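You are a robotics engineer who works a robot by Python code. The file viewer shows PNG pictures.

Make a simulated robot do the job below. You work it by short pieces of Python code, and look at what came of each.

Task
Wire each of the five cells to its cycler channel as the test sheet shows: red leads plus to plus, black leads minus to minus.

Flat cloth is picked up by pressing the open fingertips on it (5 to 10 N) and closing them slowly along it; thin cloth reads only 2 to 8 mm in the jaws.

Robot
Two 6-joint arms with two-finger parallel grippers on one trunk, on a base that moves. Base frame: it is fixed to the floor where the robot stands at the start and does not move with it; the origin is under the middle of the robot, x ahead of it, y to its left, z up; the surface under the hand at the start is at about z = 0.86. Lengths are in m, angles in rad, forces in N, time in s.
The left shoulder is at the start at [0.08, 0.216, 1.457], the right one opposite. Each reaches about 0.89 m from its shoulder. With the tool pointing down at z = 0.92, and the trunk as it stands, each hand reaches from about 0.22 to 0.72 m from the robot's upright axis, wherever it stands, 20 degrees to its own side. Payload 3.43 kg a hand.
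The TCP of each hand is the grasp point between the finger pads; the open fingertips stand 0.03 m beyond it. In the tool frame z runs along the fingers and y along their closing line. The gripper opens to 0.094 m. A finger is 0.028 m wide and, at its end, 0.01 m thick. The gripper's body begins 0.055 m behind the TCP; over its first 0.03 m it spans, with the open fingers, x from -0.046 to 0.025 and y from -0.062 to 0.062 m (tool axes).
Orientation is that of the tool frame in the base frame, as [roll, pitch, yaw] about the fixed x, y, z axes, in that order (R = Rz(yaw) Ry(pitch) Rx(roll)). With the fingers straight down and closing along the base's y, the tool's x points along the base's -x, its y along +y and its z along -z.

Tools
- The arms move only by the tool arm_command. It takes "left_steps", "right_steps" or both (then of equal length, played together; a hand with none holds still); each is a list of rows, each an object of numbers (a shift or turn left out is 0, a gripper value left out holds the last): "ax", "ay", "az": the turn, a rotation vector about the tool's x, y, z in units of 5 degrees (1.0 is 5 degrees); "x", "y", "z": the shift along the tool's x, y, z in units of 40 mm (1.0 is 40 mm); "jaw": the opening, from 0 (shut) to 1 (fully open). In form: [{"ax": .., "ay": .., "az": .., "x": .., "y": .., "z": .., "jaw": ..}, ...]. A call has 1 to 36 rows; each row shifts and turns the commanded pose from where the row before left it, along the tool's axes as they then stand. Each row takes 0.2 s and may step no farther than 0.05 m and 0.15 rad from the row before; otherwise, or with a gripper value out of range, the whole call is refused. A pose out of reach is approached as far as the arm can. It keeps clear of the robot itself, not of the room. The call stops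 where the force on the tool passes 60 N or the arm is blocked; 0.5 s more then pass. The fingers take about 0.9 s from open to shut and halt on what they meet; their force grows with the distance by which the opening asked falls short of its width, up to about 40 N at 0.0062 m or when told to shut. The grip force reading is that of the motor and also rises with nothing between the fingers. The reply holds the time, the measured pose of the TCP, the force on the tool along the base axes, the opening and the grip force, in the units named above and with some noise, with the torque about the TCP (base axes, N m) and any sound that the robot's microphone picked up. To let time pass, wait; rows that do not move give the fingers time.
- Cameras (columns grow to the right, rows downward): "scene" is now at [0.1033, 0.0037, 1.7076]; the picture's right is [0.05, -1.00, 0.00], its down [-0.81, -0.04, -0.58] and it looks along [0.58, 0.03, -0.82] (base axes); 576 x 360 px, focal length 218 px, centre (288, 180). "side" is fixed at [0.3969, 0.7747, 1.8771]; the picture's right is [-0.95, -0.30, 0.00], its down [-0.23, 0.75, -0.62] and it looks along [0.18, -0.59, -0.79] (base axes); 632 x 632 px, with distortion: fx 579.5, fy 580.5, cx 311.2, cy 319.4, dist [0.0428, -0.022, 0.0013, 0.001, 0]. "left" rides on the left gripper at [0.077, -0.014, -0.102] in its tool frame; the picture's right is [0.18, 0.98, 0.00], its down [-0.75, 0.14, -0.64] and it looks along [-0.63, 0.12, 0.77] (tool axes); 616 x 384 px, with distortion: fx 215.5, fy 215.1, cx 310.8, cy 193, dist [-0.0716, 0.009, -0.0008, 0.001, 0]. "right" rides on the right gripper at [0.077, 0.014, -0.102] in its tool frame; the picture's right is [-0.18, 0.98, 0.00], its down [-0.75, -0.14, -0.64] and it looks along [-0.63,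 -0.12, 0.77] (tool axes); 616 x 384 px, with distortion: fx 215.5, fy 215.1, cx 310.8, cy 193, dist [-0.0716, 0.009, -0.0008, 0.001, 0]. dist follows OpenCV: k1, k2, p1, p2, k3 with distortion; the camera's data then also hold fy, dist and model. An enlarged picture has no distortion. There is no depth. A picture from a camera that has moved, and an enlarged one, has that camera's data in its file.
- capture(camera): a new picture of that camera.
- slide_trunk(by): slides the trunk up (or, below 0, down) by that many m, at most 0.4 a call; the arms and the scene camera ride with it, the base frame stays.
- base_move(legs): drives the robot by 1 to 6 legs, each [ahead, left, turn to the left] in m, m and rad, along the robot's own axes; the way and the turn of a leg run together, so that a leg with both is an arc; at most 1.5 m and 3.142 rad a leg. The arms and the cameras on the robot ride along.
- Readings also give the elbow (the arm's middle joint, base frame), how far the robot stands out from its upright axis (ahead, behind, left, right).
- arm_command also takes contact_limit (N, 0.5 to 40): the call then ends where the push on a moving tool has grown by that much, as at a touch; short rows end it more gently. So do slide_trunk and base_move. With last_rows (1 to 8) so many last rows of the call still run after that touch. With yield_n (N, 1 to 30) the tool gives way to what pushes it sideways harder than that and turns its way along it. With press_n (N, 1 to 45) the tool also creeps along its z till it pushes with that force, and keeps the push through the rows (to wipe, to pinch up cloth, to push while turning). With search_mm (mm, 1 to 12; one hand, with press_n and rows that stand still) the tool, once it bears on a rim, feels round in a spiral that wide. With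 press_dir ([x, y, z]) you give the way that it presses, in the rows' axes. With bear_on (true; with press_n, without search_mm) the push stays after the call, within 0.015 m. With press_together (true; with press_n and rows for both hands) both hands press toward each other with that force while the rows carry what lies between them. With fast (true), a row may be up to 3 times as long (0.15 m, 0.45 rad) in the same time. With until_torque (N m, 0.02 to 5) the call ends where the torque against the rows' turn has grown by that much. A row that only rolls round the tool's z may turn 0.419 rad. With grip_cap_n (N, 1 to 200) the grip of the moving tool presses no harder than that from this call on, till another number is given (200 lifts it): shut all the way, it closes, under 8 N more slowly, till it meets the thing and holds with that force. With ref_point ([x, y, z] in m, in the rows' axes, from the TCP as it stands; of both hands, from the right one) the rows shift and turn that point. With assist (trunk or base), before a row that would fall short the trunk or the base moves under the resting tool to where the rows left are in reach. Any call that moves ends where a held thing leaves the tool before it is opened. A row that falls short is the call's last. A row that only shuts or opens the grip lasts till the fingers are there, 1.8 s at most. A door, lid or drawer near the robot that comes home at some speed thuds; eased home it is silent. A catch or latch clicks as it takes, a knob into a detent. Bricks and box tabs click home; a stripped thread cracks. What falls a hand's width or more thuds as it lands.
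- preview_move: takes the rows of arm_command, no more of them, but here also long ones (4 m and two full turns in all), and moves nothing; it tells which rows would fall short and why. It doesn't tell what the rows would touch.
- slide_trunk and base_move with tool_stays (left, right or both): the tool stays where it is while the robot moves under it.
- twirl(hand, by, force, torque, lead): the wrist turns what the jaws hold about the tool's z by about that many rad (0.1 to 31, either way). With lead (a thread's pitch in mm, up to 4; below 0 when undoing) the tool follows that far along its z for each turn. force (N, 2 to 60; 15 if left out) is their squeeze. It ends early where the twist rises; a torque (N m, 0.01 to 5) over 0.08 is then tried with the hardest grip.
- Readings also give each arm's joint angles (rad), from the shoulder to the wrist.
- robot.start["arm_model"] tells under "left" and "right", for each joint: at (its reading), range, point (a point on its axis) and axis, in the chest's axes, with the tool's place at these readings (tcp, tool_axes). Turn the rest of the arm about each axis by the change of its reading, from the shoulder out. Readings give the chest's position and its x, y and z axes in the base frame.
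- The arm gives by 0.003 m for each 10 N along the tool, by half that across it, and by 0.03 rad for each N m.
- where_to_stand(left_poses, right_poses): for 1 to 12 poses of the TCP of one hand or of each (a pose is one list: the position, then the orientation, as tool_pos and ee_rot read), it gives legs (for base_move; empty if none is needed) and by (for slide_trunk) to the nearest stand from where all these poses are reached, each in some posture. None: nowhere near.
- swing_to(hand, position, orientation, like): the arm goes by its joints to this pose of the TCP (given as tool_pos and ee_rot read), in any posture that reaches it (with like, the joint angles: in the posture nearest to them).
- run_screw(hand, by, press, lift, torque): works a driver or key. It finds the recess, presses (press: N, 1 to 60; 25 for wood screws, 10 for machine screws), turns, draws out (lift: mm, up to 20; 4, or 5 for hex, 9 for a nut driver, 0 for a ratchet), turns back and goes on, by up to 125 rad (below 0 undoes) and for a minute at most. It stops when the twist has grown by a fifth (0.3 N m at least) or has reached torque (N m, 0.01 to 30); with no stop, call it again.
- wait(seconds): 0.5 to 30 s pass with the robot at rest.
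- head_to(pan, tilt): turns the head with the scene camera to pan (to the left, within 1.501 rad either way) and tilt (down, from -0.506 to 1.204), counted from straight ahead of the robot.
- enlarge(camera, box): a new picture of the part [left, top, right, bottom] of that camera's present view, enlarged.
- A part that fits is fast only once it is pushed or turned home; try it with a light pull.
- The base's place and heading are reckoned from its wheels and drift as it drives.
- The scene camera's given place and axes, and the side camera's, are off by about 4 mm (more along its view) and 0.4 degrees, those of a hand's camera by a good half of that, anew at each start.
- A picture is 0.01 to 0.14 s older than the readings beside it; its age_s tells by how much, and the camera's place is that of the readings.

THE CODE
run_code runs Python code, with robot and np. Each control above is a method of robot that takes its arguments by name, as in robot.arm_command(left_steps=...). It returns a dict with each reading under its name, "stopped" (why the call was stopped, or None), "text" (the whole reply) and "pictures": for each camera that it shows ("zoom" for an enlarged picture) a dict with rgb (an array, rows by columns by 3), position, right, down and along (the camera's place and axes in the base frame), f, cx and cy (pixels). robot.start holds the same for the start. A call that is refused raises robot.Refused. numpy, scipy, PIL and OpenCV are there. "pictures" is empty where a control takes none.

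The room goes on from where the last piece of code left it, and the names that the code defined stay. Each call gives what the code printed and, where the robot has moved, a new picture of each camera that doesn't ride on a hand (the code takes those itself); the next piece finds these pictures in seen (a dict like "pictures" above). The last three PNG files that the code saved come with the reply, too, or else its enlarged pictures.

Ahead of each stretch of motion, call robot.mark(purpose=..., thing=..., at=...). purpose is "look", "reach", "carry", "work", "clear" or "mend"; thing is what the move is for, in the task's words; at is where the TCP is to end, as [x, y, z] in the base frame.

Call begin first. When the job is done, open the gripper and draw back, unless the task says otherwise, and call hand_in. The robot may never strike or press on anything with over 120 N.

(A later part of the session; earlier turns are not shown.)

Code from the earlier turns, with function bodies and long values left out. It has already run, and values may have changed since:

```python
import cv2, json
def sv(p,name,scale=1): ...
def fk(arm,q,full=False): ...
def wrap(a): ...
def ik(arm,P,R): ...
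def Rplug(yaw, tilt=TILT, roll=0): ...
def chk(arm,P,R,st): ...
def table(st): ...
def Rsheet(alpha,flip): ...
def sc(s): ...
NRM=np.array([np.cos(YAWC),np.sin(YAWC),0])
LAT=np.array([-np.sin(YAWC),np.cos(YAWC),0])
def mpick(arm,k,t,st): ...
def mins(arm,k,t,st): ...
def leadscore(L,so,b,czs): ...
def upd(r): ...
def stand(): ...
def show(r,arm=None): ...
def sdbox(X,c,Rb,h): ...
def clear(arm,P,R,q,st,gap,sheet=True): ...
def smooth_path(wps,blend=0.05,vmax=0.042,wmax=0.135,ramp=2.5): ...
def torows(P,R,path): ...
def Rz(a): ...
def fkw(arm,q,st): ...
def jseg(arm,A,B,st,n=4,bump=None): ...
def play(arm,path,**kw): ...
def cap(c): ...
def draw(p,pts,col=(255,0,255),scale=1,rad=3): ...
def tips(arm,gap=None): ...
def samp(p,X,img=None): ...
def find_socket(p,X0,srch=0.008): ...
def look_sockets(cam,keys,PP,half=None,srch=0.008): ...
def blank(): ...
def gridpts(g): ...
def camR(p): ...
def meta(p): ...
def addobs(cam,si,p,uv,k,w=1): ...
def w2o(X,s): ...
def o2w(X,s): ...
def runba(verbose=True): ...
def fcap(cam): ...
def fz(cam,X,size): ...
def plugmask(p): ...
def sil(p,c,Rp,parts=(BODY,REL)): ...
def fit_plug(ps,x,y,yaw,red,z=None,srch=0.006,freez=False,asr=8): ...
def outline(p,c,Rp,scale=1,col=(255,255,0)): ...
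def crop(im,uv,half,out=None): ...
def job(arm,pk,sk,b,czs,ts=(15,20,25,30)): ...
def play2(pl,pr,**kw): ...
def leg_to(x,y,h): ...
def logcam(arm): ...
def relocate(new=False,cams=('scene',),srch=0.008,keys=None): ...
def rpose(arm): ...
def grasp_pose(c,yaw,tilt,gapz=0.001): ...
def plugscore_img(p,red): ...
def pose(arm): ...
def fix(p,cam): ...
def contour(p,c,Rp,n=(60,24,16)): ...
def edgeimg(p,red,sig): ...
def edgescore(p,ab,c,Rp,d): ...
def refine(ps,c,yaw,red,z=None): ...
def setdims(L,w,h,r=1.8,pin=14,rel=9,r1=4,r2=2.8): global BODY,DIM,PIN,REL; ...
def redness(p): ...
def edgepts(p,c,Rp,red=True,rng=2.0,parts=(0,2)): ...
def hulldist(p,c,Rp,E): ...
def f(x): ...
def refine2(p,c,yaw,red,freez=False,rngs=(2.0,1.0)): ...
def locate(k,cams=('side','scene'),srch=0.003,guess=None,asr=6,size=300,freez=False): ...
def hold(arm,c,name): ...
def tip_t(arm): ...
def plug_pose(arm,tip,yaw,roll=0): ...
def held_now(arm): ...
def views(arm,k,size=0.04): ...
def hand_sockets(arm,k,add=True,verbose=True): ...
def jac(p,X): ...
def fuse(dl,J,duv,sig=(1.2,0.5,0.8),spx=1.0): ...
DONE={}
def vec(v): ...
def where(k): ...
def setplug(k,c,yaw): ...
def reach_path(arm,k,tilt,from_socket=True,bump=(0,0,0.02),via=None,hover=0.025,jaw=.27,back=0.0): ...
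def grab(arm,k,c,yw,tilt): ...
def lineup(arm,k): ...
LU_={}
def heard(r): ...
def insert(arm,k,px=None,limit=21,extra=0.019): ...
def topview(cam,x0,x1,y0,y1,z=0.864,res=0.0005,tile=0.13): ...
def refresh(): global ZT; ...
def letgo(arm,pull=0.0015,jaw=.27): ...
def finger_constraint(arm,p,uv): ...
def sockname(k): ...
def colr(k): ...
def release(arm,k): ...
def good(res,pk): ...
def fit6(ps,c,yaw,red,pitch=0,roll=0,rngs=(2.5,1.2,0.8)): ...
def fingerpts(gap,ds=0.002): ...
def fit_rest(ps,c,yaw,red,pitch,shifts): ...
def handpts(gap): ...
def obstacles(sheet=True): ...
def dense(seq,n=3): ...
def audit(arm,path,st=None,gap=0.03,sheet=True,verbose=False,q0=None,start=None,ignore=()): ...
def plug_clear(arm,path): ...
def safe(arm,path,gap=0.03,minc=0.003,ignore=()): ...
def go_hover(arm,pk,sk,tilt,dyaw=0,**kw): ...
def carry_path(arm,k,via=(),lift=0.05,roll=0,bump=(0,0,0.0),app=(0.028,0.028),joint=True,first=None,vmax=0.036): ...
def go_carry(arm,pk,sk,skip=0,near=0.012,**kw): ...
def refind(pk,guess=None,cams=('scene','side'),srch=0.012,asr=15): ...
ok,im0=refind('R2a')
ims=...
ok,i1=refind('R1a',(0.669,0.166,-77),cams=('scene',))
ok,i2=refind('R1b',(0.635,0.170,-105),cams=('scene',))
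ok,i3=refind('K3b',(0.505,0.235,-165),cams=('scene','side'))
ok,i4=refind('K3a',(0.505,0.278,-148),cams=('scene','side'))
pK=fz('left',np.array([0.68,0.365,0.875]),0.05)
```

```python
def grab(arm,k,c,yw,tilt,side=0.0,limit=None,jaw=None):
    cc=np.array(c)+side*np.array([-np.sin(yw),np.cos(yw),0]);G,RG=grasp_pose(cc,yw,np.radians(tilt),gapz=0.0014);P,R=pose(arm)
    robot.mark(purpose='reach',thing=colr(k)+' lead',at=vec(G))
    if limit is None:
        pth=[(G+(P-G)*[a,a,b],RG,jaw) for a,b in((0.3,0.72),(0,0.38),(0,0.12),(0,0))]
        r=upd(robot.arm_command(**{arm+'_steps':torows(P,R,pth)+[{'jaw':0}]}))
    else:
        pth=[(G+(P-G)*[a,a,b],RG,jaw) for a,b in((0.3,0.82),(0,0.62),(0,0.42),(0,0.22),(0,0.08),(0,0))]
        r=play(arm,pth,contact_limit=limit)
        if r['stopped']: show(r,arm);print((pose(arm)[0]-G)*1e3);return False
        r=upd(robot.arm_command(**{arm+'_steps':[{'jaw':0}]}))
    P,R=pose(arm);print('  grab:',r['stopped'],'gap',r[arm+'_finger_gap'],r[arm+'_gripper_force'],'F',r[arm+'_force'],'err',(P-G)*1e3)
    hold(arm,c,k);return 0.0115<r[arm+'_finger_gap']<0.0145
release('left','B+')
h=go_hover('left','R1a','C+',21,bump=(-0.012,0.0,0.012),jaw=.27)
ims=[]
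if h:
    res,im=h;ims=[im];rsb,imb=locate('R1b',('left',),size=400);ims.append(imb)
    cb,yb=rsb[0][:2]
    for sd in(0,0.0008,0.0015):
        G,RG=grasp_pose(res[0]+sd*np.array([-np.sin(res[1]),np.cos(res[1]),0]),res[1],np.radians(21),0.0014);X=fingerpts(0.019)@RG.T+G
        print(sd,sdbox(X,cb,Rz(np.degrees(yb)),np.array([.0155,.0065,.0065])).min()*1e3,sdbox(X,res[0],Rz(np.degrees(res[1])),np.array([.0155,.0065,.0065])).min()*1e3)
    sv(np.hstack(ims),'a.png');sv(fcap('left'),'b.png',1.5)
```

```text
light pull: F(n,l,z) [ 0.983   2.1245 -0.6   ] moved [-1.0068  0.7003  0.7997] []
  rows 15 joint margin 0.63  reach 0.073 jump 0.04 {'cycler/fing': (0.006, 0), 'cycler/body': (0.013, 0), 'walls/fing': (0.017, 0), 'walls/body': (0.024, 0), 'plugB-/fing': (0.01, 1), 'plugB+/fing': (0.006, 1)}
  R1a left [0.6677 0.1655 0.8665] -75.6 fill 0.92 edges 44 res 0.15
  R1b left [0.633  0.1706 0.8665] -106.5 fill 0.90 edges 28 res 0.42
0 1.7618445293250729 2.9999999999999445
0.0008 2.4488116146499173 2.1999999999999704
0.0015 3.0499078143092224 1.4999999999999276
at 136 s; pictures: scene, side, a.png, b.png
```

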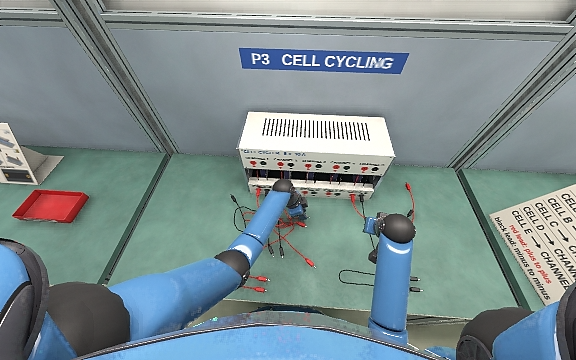

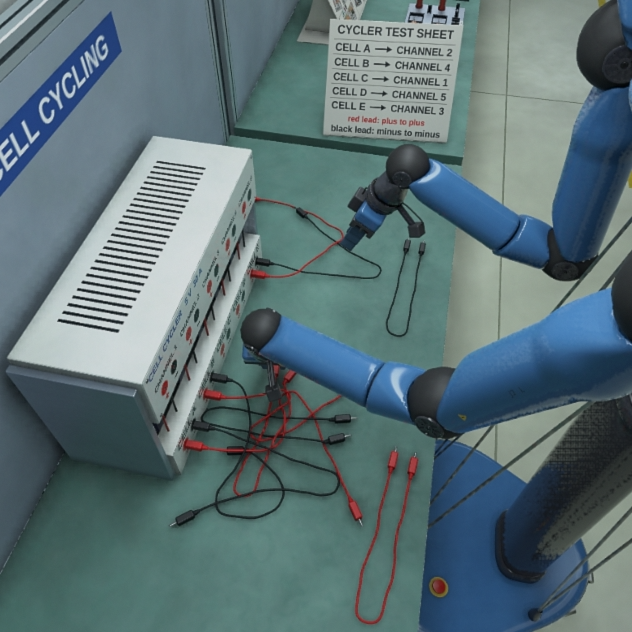

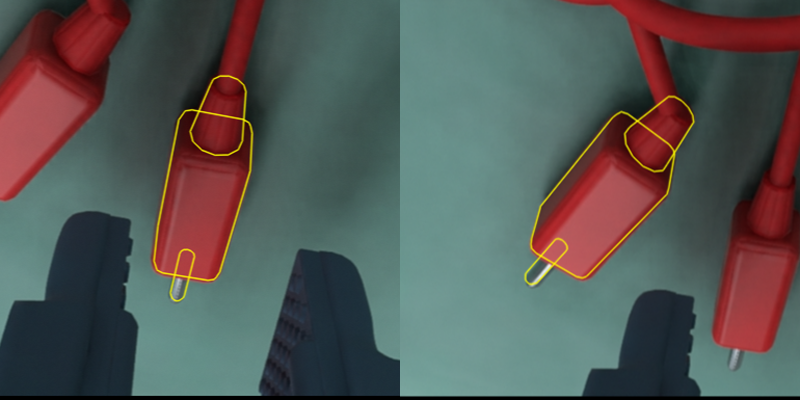

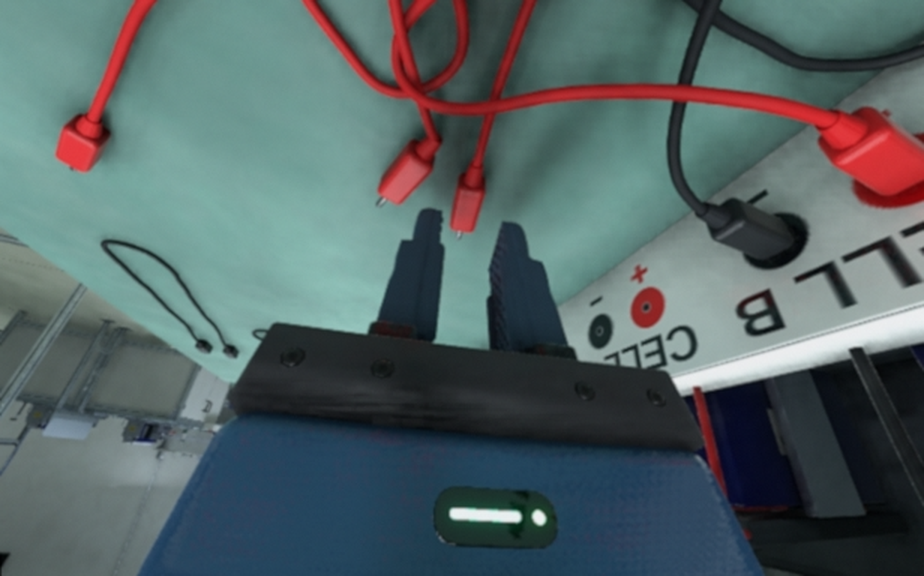

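```python
ims=[]
if grab('left','R1a',res[0],res[1],21,side=0.0008,limit=6,jaw=.2):
    im2=go_carry('left','R1a','C+',first=np.array([0.003,0.0,0.022]),app=(0.022,0.002),vmax=0.03)
    if im2 is not None: ims.append(im2)
sv(np.hstack(ims) if ims else fz('left',res[0],0.04)['rgb'],'a.png')
```

```text
grab: None gap 0.0127 40.0 F [1.1, -0.3, 0.4] err [ 0.0755 -1.0923 -0.0053]
held {'c': array([-0.0003,  0.    ,  0.0301]), 'a': array([-0.9323,  0.    ,  0.3618]), 'tilt': np.float64(0.3701787401409023), 'name': 'R1a'}
  plug clearance (mm) [79 76 74 72 70 69 66 60 53 47 41 35 29 14  8]
  rows 15 joint margin 0.73  reach 0.045 jump 0.05 {'table': (0.003, 0)}
t 141.4 stopped: None
  left [0.7304 0.1681 0.9278] [ 3.136  0.362 -3.064] F [-0.5, 0.9, 0.4] T [0.0, 0.01, 0.0] gap 0.0128 40.2 q [-0.53  0.49  0.    0.95 -0.2  -1.12  0.57]
  stand [0.1354 0.1536 0.0998 1.5026] ["left joints allow a turn about the tool's z of: [3.491, -2.443]"]
  hand sees [('B+', 45, np.float64(12.19)), ('B-', 47, np.float64(12.26)), ('C-', 72, np.float64(12.27)), ('D+', 72, np.float64(12.25)), ('D-', 72, np.float64(12.22))] shift n,l,z [-2.6781 -1.1867  2.1658]
  socket - tip (n,l,z) [ 6.6164 -0.5919  1.6747] axis [-0.3888 -0.3835]
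  side: disc edges 72 px/mm [[-11.5, -3.7, -1.5], [-2.1, 9.6, -7.0]]
at 141 s; pictures: scene, side, a.png
```

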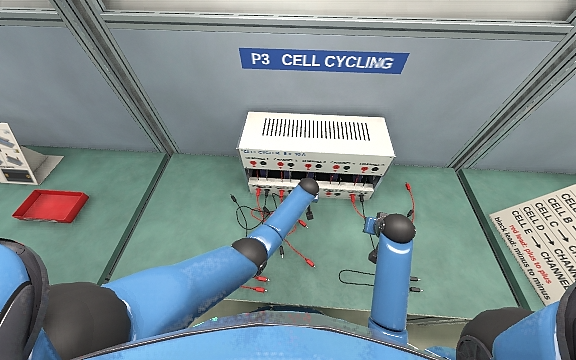

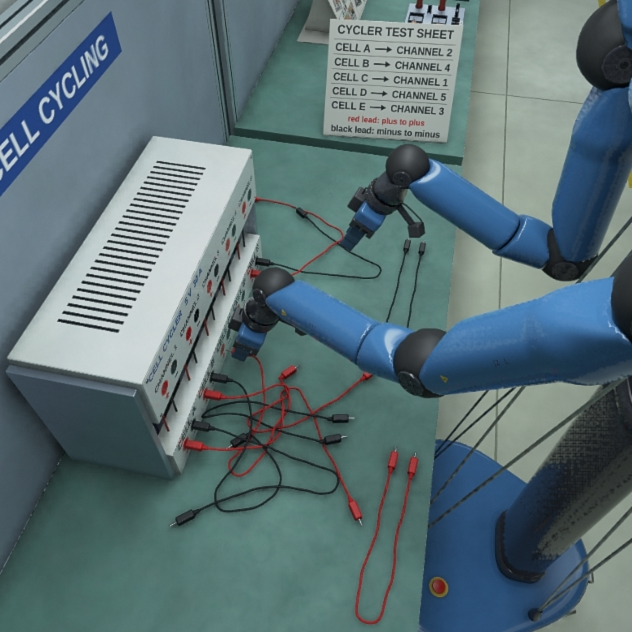

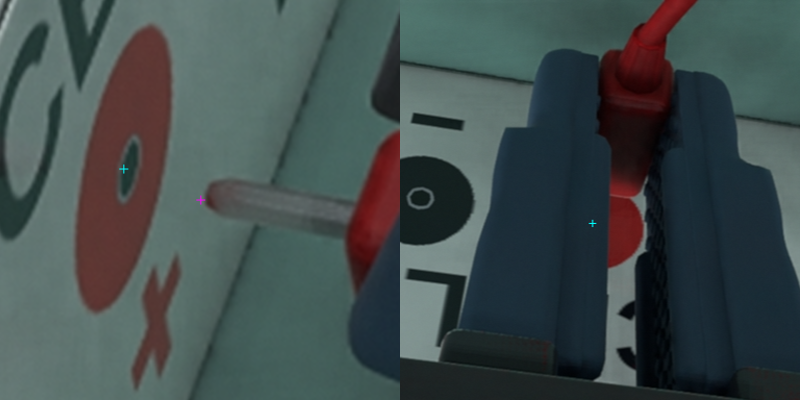

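```python
LU_['left']['dl']=LU_['left']['dl']+[0.3,0,-0.4]; LU_['left']['uv']=LU_['left']['uv0']-LU_['left']['J']@LU_['left']['dl']
px=np.array([6,-4])+2.5*(LU_['left']['J']@np.array([0.3,0,-0.4]))
ok=insert('left','C+',px=px)
if ok: DONE['C+']='R1a'
runba();refresh()
sv(topview('side',0.44,0.79,0.08,0.54,res=0.00036,tile=0.118),'a.png')
```

```text
insert C+ aim [ 7.1588 -0.4792  1.124 ] moved [22.5464 -0.5707 -0.6381] depth 15.4 F [-6.0461 -0.2902  0.    ] ['heard: snap'] stopped in row 14 (l of 14
grid [0.7817 0.1525 0.8997 0.0828 0.1944 0.1077] sd [0.915  0.4373 0.6094 2.1484 0.1474 0.0659]
scene [ 1.8028 -0.3355  1.8031 -0.7573 -1.431   0.4918] rms 0.5345510969836711
side [-4.7558  0.4101  3.5923  1.4113  0.8516  1.3778] rms 0.2416732807380703
left [ 0.2478 -1.0382 -2.2304  3.3756 -3.2025 -1.7911] rms 0.9834635897038086
right [ 0.0864  0.4242 -1.2866  0.4637  0.8211 -2.7469] rms 0.47518722007237585
{0: array([0., 0., 0.]), 1: array([0.7227, 1.7231, 0.0671]), 2: array([-1.5552,  2.85  ,  0.675 ]), 3: array([-0.668 , -1.8882, -2.4815]), 4: array([-0.7439, -0.6279, -1.5536])}
at 145 s; pictures: scene, side, a.png
```

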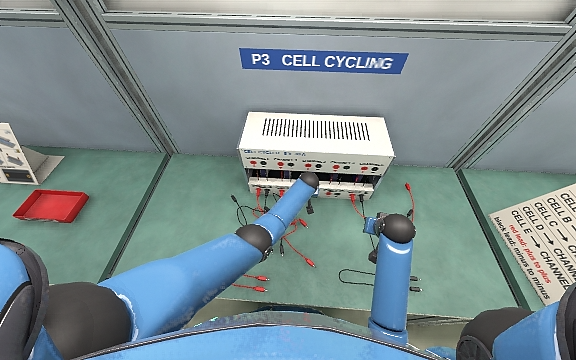

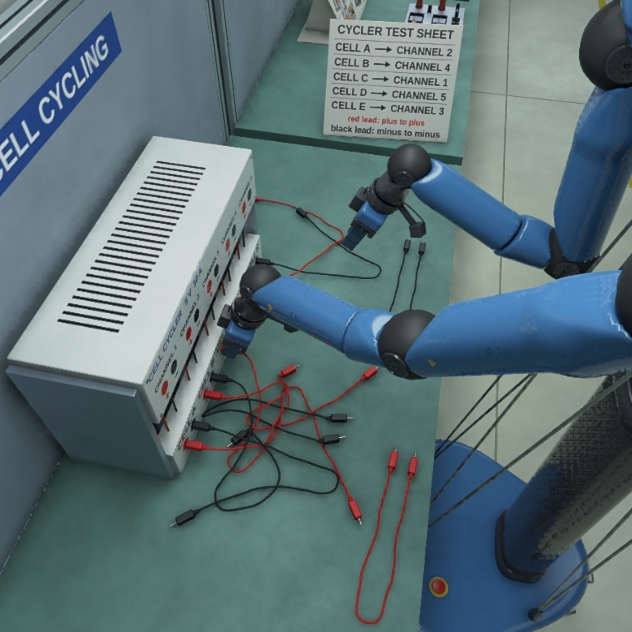

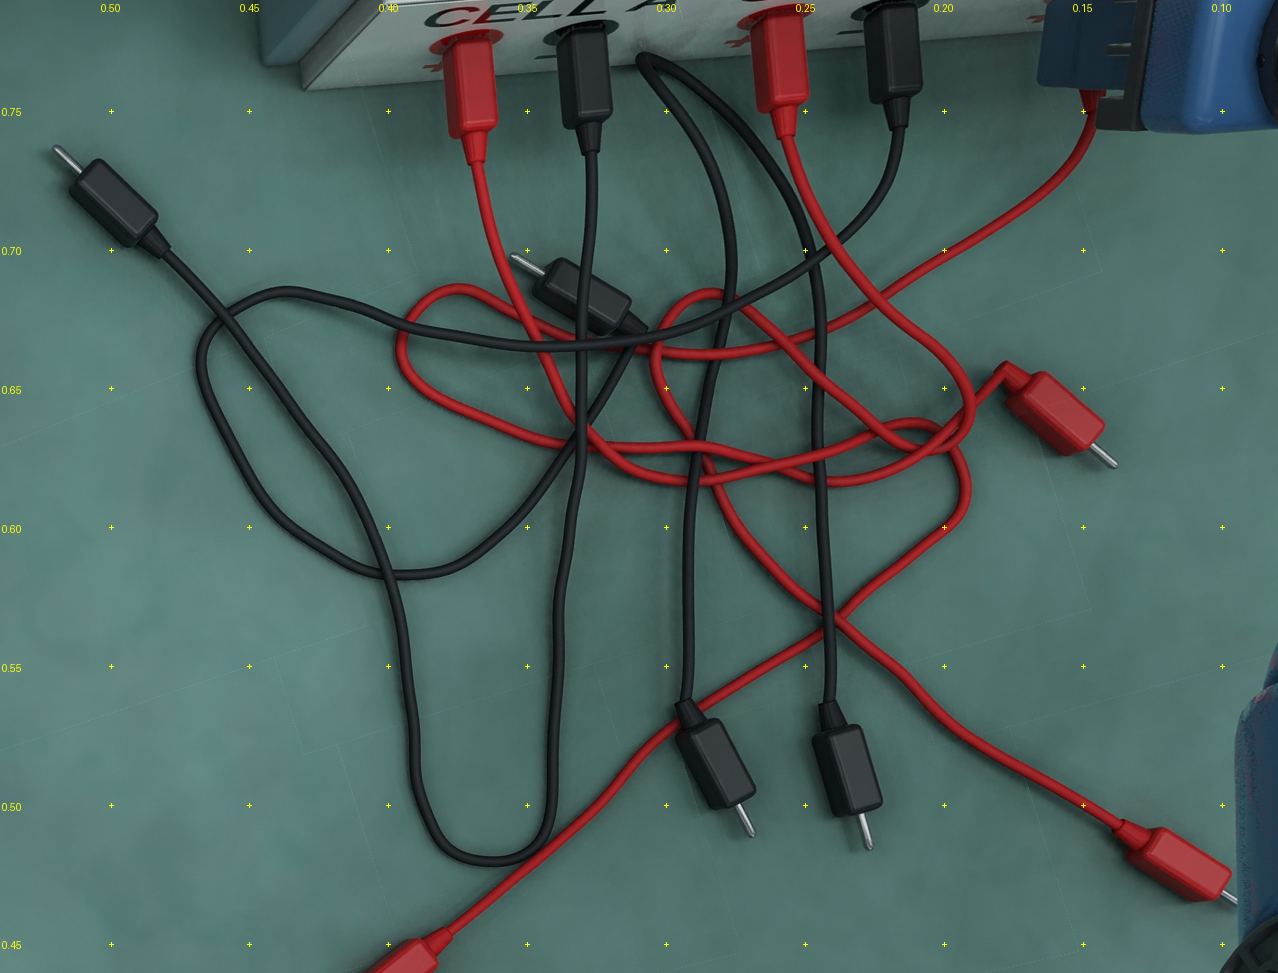

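```python
ok,im0=refind('K1a',(0.716,0.50,45),cams=('side','scene'),srch=0.009,asr=8)
ims=[]
if ok:
    release('left','C+');P,R=pose('left')
    h=go_hover('left','K1a','2-',22,via=[(P-0.05*R[:,2]-0.03*NRM+0.05*LAT+[0,0,.005],R,.27)],bump=(-0.015,0.0,0.02))
    if h:
        res,im=h;ims=[im]
        if good(res,'K1a') and grab('left','K1a',res[0],res[1],22):
            P,R=pose('left');Gp,Rp_=grasp_pose(np.array([0.49,0.635,0]),np.radians(86),np.radians(22),gapz=0.002)
            pth=smooth_path([(P,R),(P+[-0.045,-0.012,0.11],Rz(4)@R),(np.array([0.56,0.56,1.03]),Rz(22)@R),(Gp+[0,-0.012,0.04],Rp_),(Gp+[0,0,0.008],Rp_),(Gp,Rp_)],vmax=0.034,blend=0.04)
            print(np.round(plug_clear('left',pth)*1e3))
            if safe('left',pth,0.013):
                robot.mark(purpose='mend',thing="black lead of cell A: lay its loose end aside, off the trapped lead",at=vec(Gp))
                r=play('left',pth);show(r,'left')
                if not r['stopped']:
                    r=upd(robot.arm_command(left_steps=[{'jaw':0.27}]));setplug('K1a',np.array([0.49,0.635,0.8665]),np.radians(86))
sv(topview('side',0.42,0.79,0.22,0.68,res=0.0004,tile=0.125),'a.png')
```

```text
K1a side [0.7157 0.5001 0.8665] 46.8 fill 0.96 edges 35 res 0.24
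  K1a scene [0.7166 0.4991 0.8665] 46.4 fill 0.89 edges 44 res 0.27
  light pull: F(n,l,z) [ 2.5451 -2.0131 -3.3   ] moved [-1.176   0.0245 -0.5387] []
  rows 12 joint margin 0.61  reach 0.033 jump 0.08 {'cycler/fing': (0.006, 0), 'cycler/body': (0.007, 9), 'walls/fing': (0.017, 0), 'walls/body': (0.014, 10), 'plugC+/fing': (0.004, 1)}
  K1a left [0.7149 0.5003 0.8665] 46.7 fill 0.99 edges 45 res 0.07
  grab: None gap 0.0128 39.9 F [-0.4, 0.6, 0.6] err [-0.6839 -0.4032  0.7176]
held {'c': array([-0.0017,  0.    ,  0.0317]), 'a': array([-0.9262,  0.    ,  0.3769]), 'tilt': np.float64(0.3865010495958887), 'name': 'K1a'}
[ 73.  75.  80.  88.  99. 122. 153. 184. 216. 245. 268. 286. 304. 317. 321.]
  rows 15 joint margin 0.35  reach 0.063 jump 0.06 {'cycler/body': (0.019, 0), 'walls/body': (0.019, 0), 'table': (0.002, 14)}
t 155.1 stopped: None
  left [0.4894 0.625  0.8958] [ 3.137  0.379 -1.647] F [0.4, -0.9, 0.0] T [-0.02, 0.02, -0.04] gap 0.0128 39.8 q [ 0.44 -0.04  0.    1.56 -0.32 -1.31  1.01]
  stand [0.1353 0.1553 0.0998 1.5019] ["left joints allow a turn about the tool's z of: [4.014, -1.92]"]
at 156 s; pictures: scene, side, a.png
```

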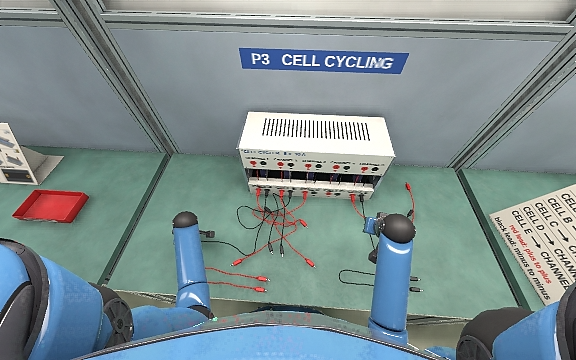

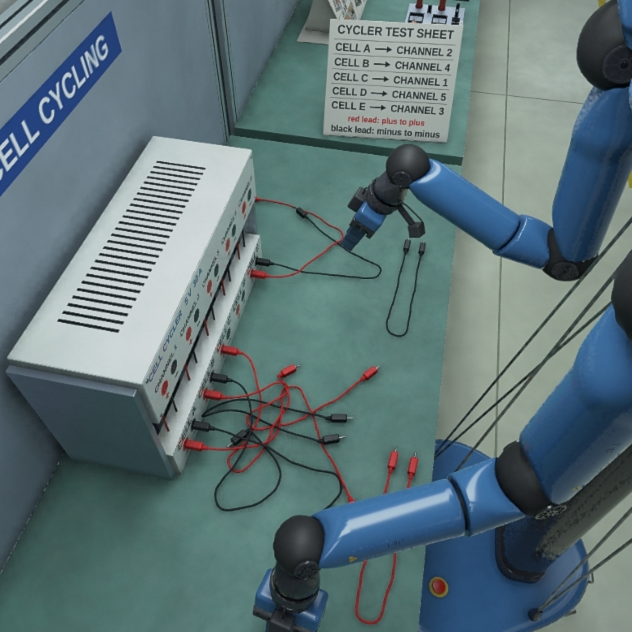

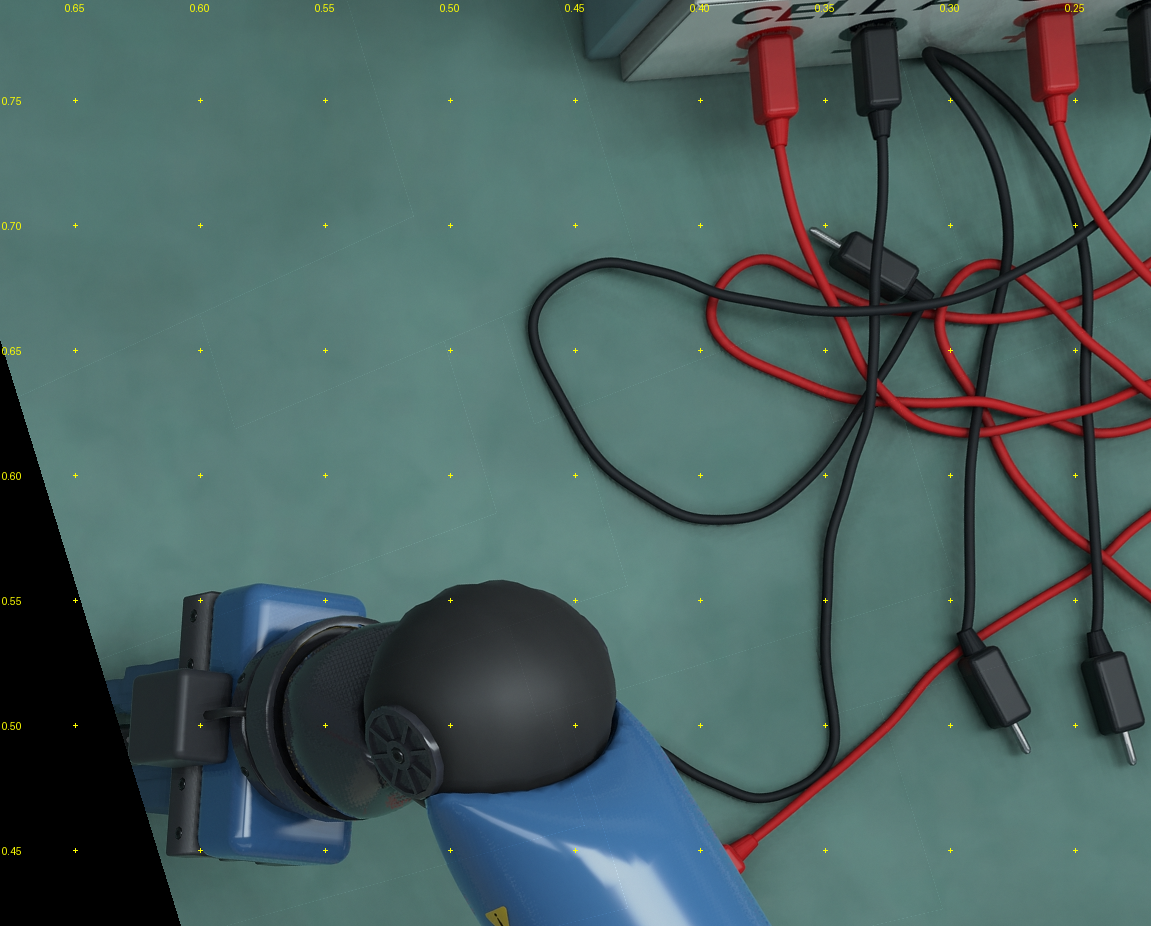

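```python
X=np.array([0.655,0.345,0.872]);pa=fz('side',X,0.06);pb=fz('scene',X,0.06)
sv(pa,'a.png',1.5);sv(pb,'b.png',2.2)
```

```text
at 156 s; pictures: a.png, b.png
```

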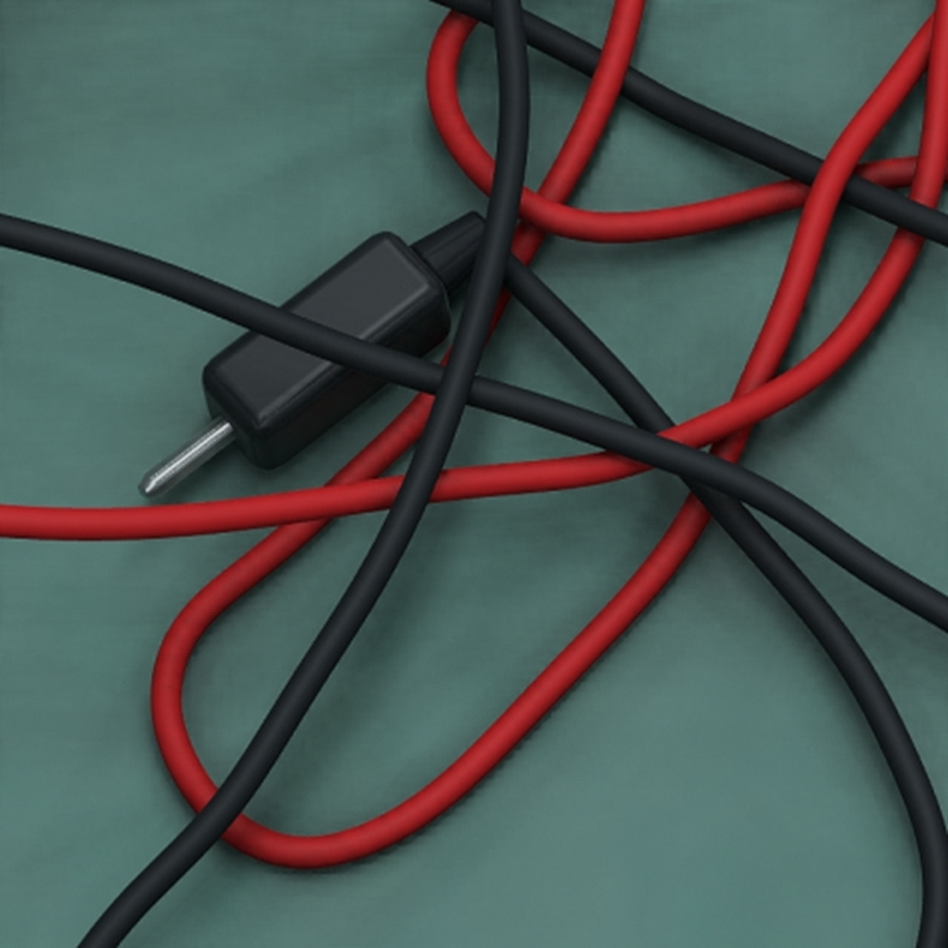

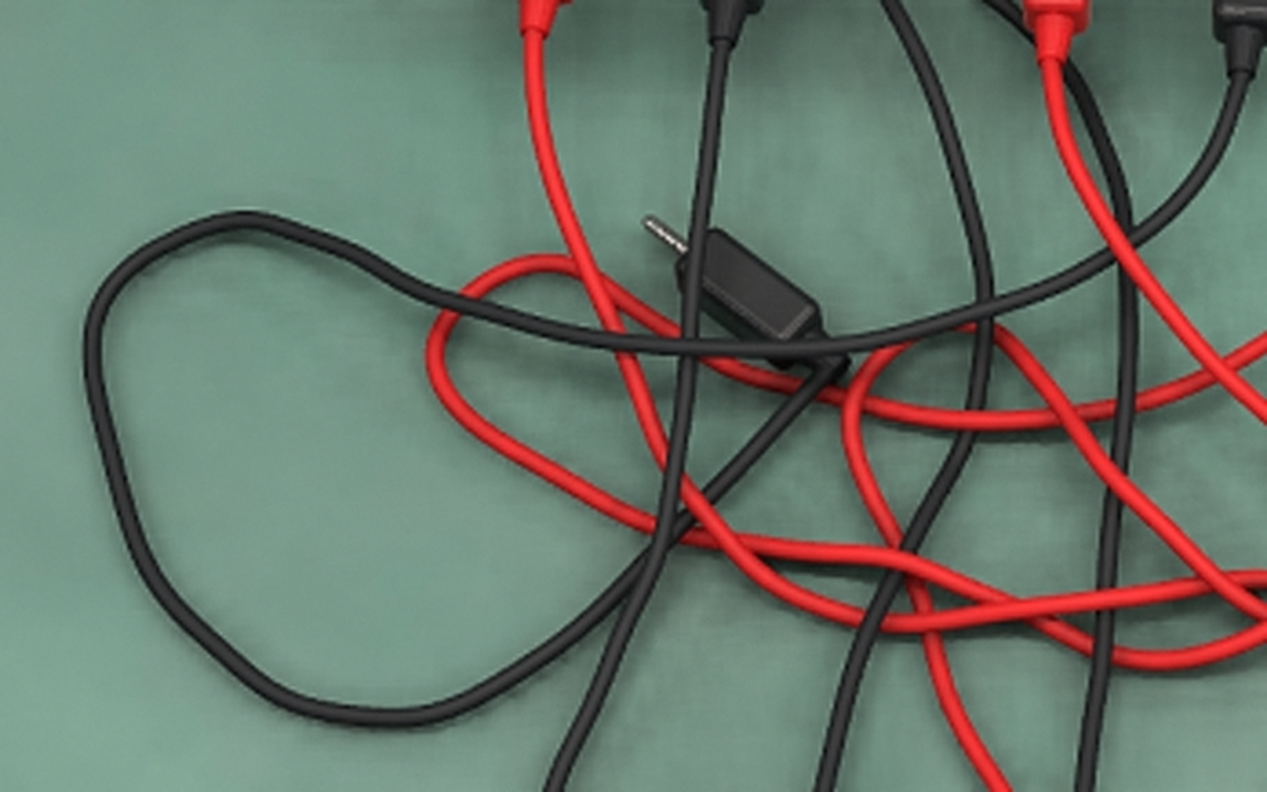

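```python
def cable_line(p,c,yaw,half=0.016,rng=0.012,z=0.862,red=False):
    d=np.array([np.cos(yaw),np.sin(yaw),0]);n=np.array([-d[1],d[0],0]);t=np.arange(-rng,rng,0.0002);out=[]
    for s in np.arange(-half,half+1e-6,0.002):
        v=samp(p,np.array([c[0],c[1],z])+s*d+t[:,None]*n);g=(v[:,0]-v[:,1]) if red else -v[:,1]
        w=np.clip(g-(g.max()*0.75+np.median(g)*0.25)+0.3*(g.max()-np.median(g)),0,None);out.append((s,(w@t)/w.sum()))
    o=np.array(out);k=np.polyfit(o[:,0],o[:,1],1);res=np.abs(np.polyval(k,o[:,0])-o[:,1]).max()
    return np.array([c[0],c[1],z])+k[1]*n,yaw+np.arctan(k[0]),res
pc_,yc_,e=cable_line(fz('side',np.array([0.583,0.388,0.862]),0.04),[0.583,0.388],np.radians(-82));print(pc_,np.degrees(yc_),e)
TC=np.radians(2);RC=Rplug(yc_,TC);GC=np.array([pc_[0],pc_[1],0.86+0.0005+0.014*np.sin(TC)])-0.03*RC[:,2]
P,R=pose('left');A=(P-0.04*R[:,2],R,.27);B=(GC+[0,0,.045],RC,.17)
pth=smooth_path([(P,R,.27),A]+jseg('left',A,B,stand(),6,(0,0,0.015))+[B,(GC+[0,0,.022],RC,.17)],blend=0.03)
if safe('left',pth):
    robot.mark(purpose='mend',thing='black lead of cell B: draw its trapped plug out from under the other cables',at=vec(GC))
    r=play('left',pth);show(r,'left')
    p=fz('left',pc_,0.045);pc2,yc2,e=cable_line(p,pc_,yc_,half=0.014,rng=0.007);print(pc2,np.degrees(yc2),e)
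    sv(draw(p,[pc2+s*np.array([np.cos(yc2),np.sin(yc2),0]) for s in(-.014,0,.014)]),'a.png')
```

```text
[0.5833 0.388  0.862 ] -85.22538027249092 0.001788182649517343
  rows 27 joint margin 0.34  reach 0.136 jump 0.04 {'table': (0.005, 0)}
t 161.6 stopped: None
  left [0.5839 0.3879 0.9126] [3.141 0.031 1.653] F [0.6, -0.5, 0.3] T [-0.02, 0.01, 0.02] gap 0.017 0.0 q [-0.05  0.1   0.    1.51  0.03 -1.6  -1.53]
  stand [0.1354 0.1555 0.0998 1.5019] ["left joints allow a turn about the tool's z of: [1.396, -4.538]"]
[0.5827 0.388  0.862 ] -86.08483514777552 0.0015590616526500113
at 162 s; pictures: scene, side, a.png
```

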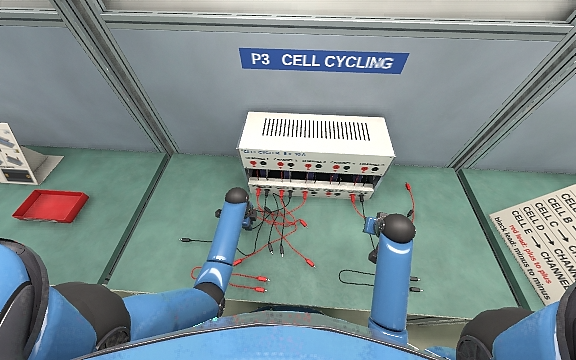

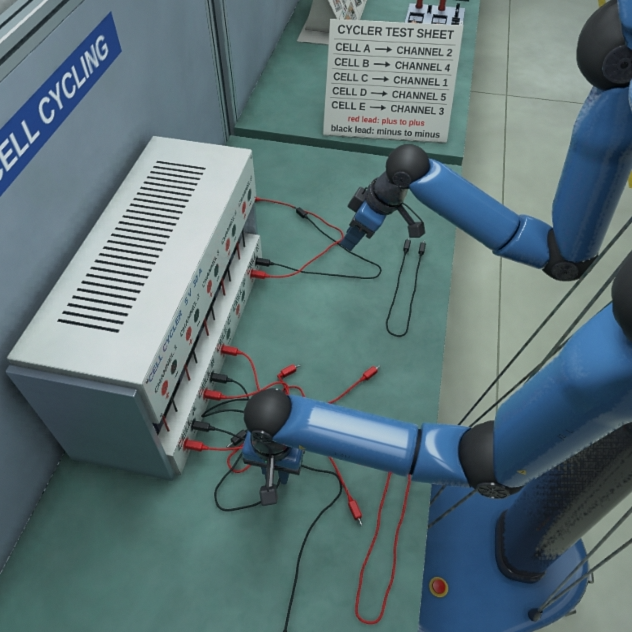

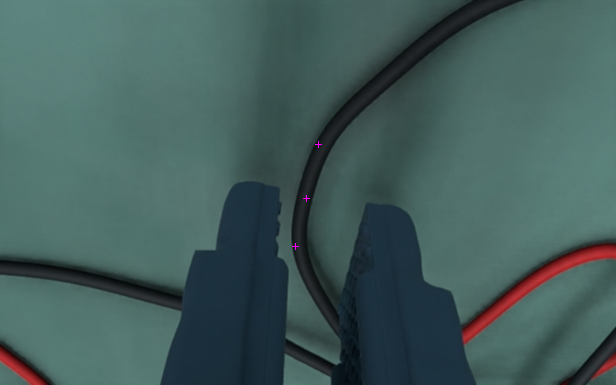

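```python
import inspect
print(stand(), pose('left'), pose('right'))
print(DONE)
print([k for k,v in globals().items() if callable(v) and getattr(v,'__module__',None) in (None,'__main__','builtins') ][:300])
print(GC,TC,pc2,yc2)
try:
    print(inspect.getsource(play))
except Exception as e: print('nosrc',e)
```

```text
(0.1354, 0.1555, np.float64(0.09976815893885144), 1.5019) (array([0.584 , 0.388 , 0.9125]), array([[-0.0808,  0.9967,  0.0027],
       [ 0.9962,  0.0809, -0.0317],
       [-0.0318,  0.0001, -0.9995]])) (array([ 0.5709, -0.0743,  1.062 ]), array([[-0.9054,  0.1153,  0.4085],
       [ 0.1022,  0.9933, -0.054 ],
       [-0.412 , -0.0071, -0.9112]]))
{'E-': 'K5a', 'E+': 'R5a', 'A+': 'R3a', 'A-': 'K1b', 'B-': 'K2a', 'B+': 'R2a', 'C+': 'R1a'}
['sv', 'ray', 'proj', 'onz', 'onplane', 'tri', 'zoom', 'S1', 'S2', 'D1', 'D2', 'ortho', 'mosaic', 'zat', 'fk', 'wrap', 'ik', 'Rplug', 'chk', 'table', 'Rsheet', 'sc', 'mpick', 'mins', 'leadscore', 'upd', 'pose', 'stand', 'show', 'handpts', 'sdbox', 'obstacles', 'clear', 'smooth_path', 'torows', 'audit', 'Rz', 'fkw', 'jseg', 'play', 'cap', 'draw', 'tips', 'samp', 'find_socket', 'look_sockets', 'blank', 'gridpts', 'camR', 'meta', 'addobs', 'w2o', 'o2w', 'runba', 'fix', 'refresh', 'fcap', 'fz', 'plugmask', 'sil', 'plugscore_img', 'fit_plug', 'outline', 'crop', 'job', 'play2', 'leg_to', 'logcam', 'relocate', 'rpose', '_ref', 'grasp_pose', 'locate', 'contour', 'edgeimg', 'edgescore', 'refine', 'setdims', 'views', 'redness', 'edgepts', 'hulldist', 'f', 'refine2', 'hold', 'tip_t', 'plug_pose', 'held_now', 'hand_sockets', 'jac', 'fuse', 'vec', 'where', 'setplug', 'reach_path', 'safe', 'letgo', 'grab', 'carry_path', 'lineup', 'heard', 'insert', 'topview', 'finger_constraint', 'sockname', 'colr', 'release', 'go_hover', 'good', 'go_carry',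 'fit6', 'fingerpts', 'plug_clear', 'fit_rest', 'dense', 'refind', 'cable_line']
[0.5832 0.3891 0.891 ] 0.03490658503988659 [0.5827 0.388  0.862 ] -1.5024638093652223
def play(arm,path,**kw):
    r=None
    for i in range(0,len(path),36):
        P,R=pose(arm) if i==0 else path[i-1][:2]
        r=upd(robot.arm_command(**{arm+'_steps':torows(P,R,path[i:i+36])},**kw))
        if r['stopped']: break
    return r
at 162 s; pictures: none, as the robot has not moved
```

```python
a=topview('side',0.33,0.82,0.0,0.72,res=0.0006)
b=topview('scene',0.33,0.82,0.0,0.72,res=0.0006)
sv(a,'a.png');sv(b,'b.png')
c=fcap('left');sv(cv2.resize(c['rgb'],None,fx=2,fy=2,interpolation=cv2.INTER_CUBIC),'c.png')
```

```text
at 162 s; pictures: a.png, b.png, c.png
```

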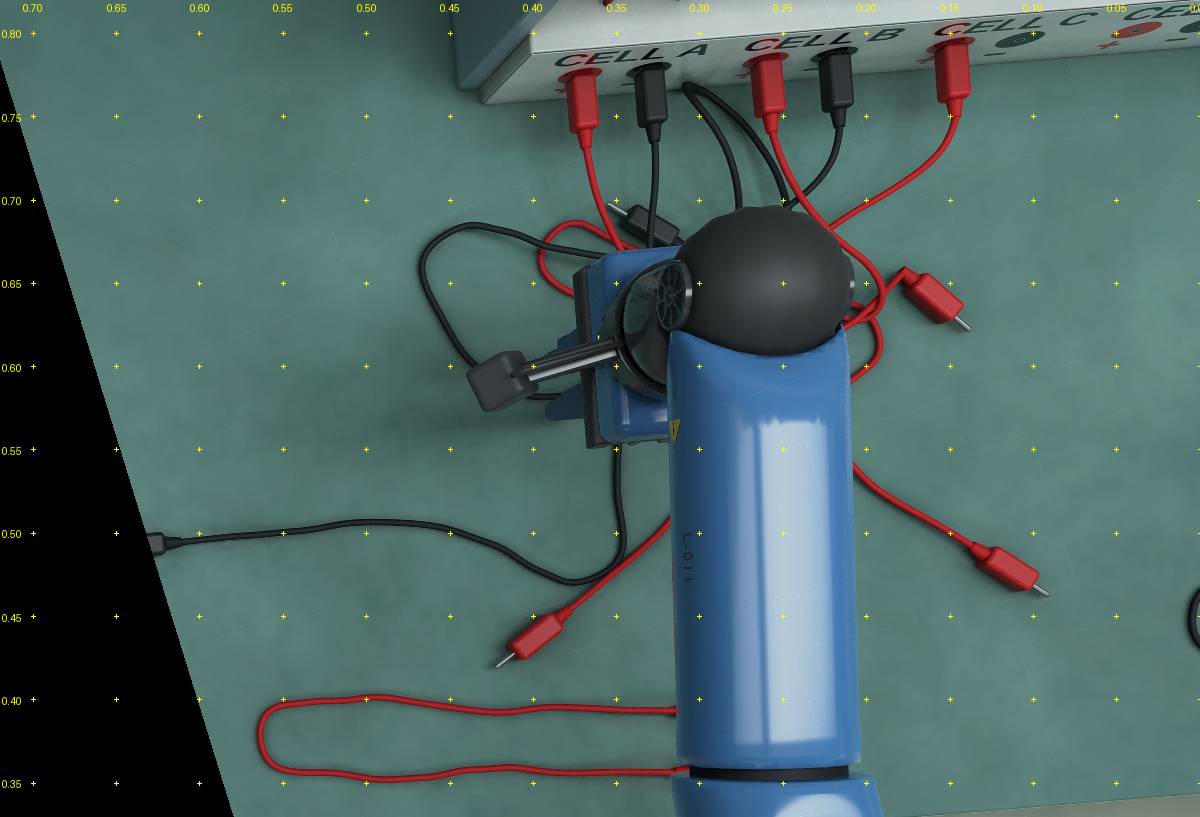

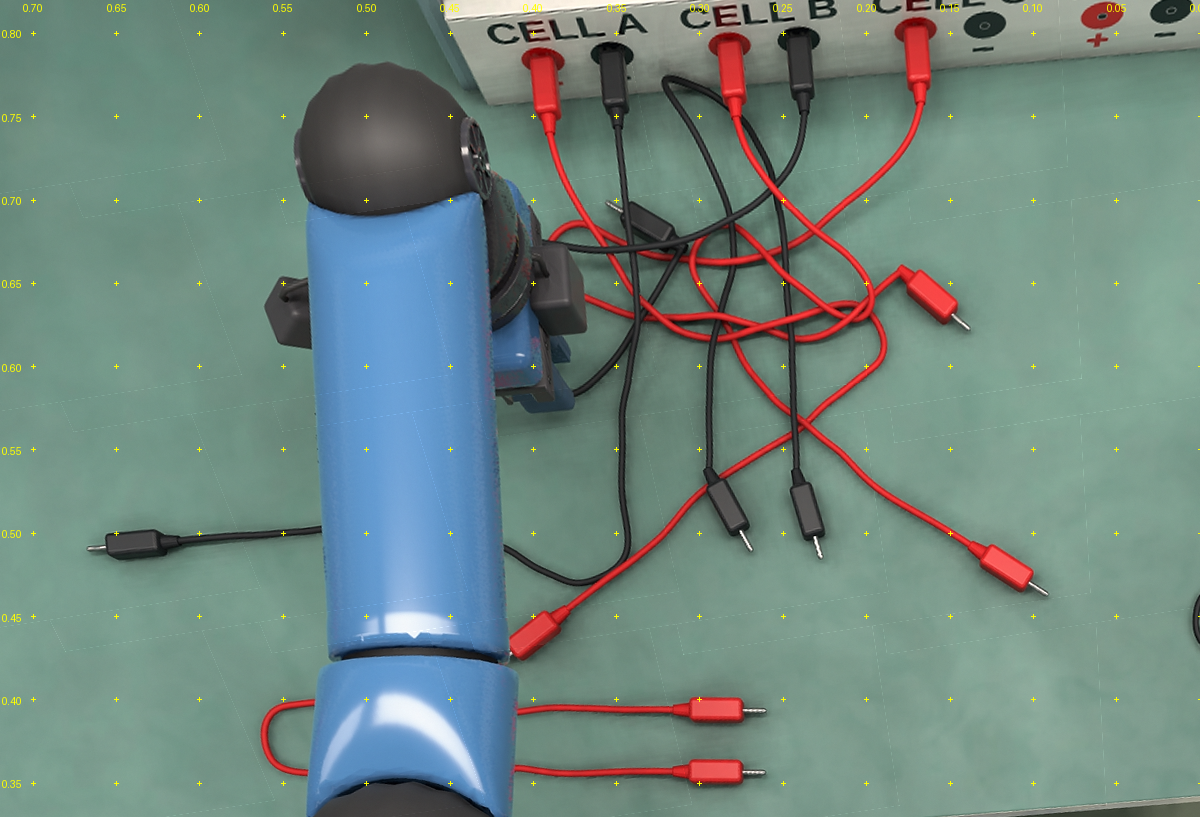

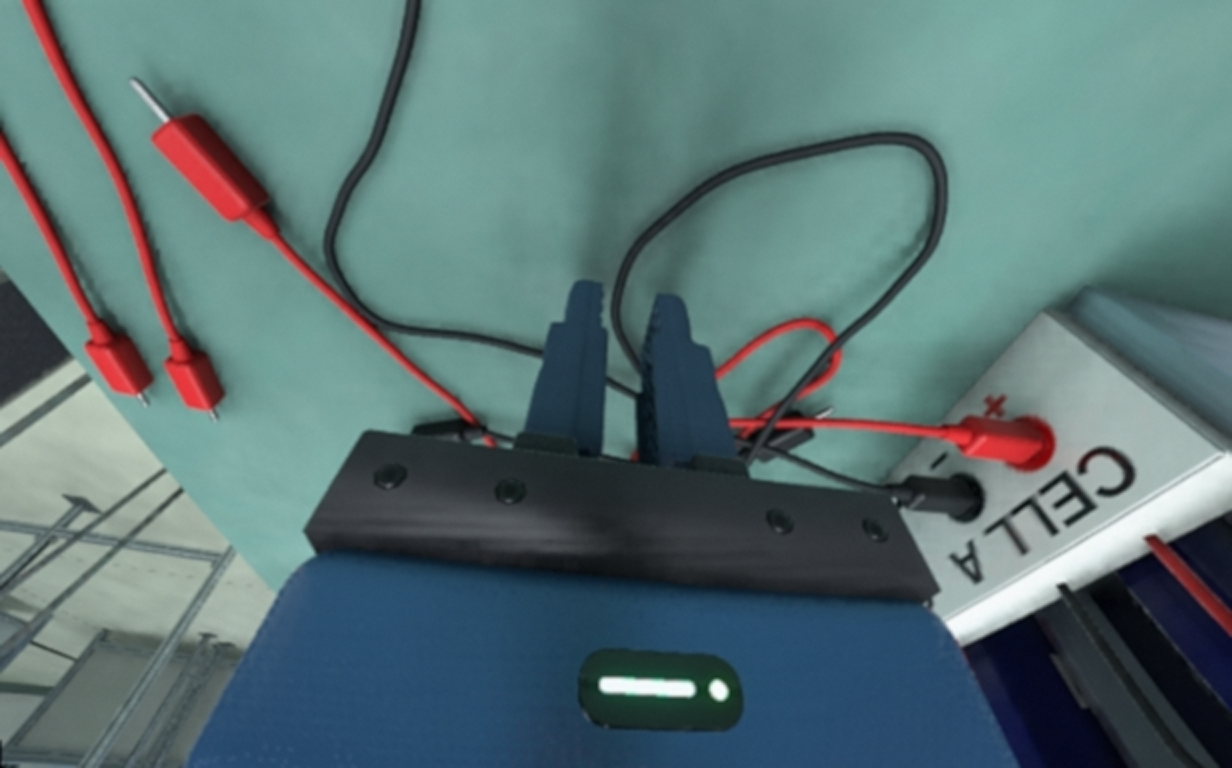

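```python
P,R=pose('left');print(P,GC)
robot.mark(purpose='mend',thing='black lead of cell B (free its loose plug)',at=vec(GC))
pth=[(GC+(P-GC)*[a,a,b],RC,0.17) for a,b in((0.3,0.72),(0,0.42),(0,0.18),(0,0.05),(0,0))]
r=play('left',pth,contact_limit=6)
show(r,'left');print((pose('left')[0]-GC)*1e3)
if not r['stopped'] or abs(pose('left')[0][2]-GC[2])<0.0015:
    r=upd(robot.arm_command(left_steps=[{'jaw':0}]));show(r,'left')
p=fz('left',pose('left')[0]+0.03*pose('left')[1][:,2],0.05);sv(p['rgb'],'a.png')
```

```text
[0.584  0.388  0.9125] [0.5832 0.3891 0.891 ]
t 163.1 stopped: None
  left [0.5825 0.3891 0.8911] [3.141 0.031 1.655] F [-0.1, 0.4, 0.8] T [0.02, 0.02, -0.02] gap 0.017 0.0 q [-0.05  0.1   0.    1.43  0.03 -1.53 -1.54]
  stand [0.1353 0.1554 0.0998 1.5019] ["left joints allow a turn about the tool's z of: [1.396, -4.538]"]
[-0.8123 -0.2124 -0.0031]
t 163.8 stopped: None
  left [0.5827 0.3891 0.8911] [3.141 0.031 1.655] F [0.5, -0.4, 1.4] T [0.01, 0.01, -0.02] gap 0.0027 40.5 q [-0.05  0.1   0.    1.43  0.03 -1.53 -1.54]
  stand [0.1353 0.1553 0.0998 1.5019] ["left joints allow a turn about the tool's z of: [1.396, -4.538]"]
at 164 s; pictures: scene, side, a.png
```

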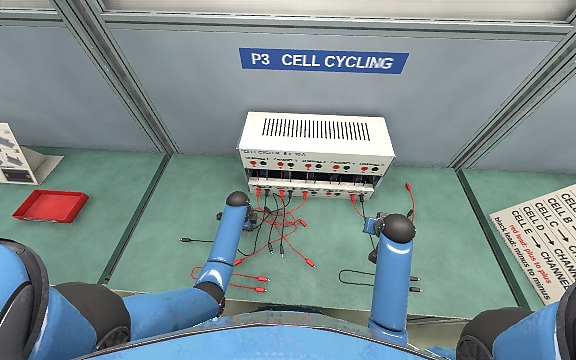

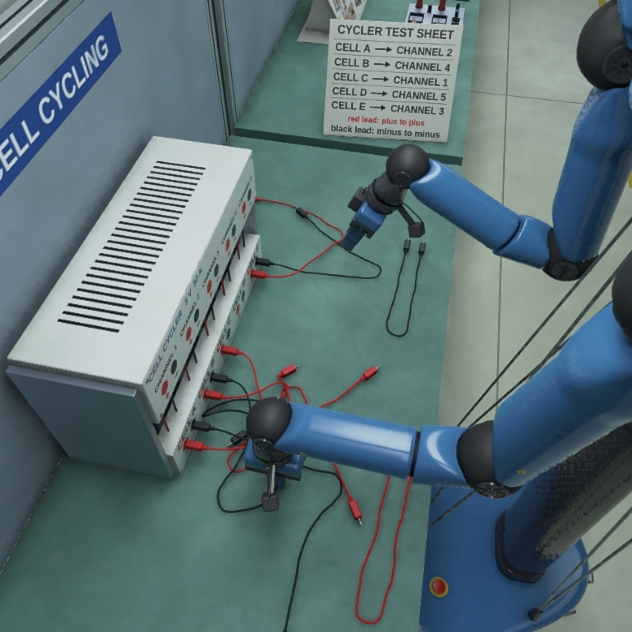

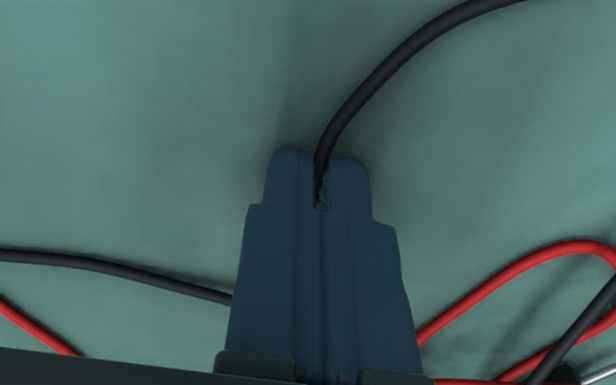

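```python
P,R=pose('left')
w=[(P,R),(np.array([0.595,0.44,P[2]+0.022]),R),(np.array([0.605,0.555,P[2]+0.035]),R)]
pth=smooth_path(w,vmax=0.02,blend=0.03)
print(safe('left',pth,0.003))
robot.mark(purpose='mend',thing='black lead of cell B (free its loose plug)',at=vec(w[-1][0]))
r=play('left',pth,contact_limit=7);show(r,'left')
a=topview('side',0.43,0.80,0.10,0.68,res=0.0005)
b=topview('scene',0.43,0.80,0.10,0.68,res=0.0005)
sv(a,'a.png');sv(b,'b.png')
c=fcap('left');sv(cv2.resize(c['rgb'],None,fx=2,fy=2,interpolation=cv2.INTER_CUBIC),'c.png')
```

```text
rows 12 joint margin 0.41  reach 0.100 jump 0.01 {'table': (0.001, 0)}
True
t 171.2 stopped: None
  left [0.6047 0.5554 0.9239] [3.141 0.031 1.655] F [0.4, 0.4, -0.4] T [0.03, 0.01, -0.02] gap 0.0027 40.1 q [ 0.32  0.27  0.    1.31  0.03 -1.59 -1.91]
  stand [0.1354 0.1555 0.0998 1.5019] ["left joints allow a turn about the tool's z of: [1.047, -4.887]"]
at 171 s; pictures: scene, side, a.png, b.png, c.png
```

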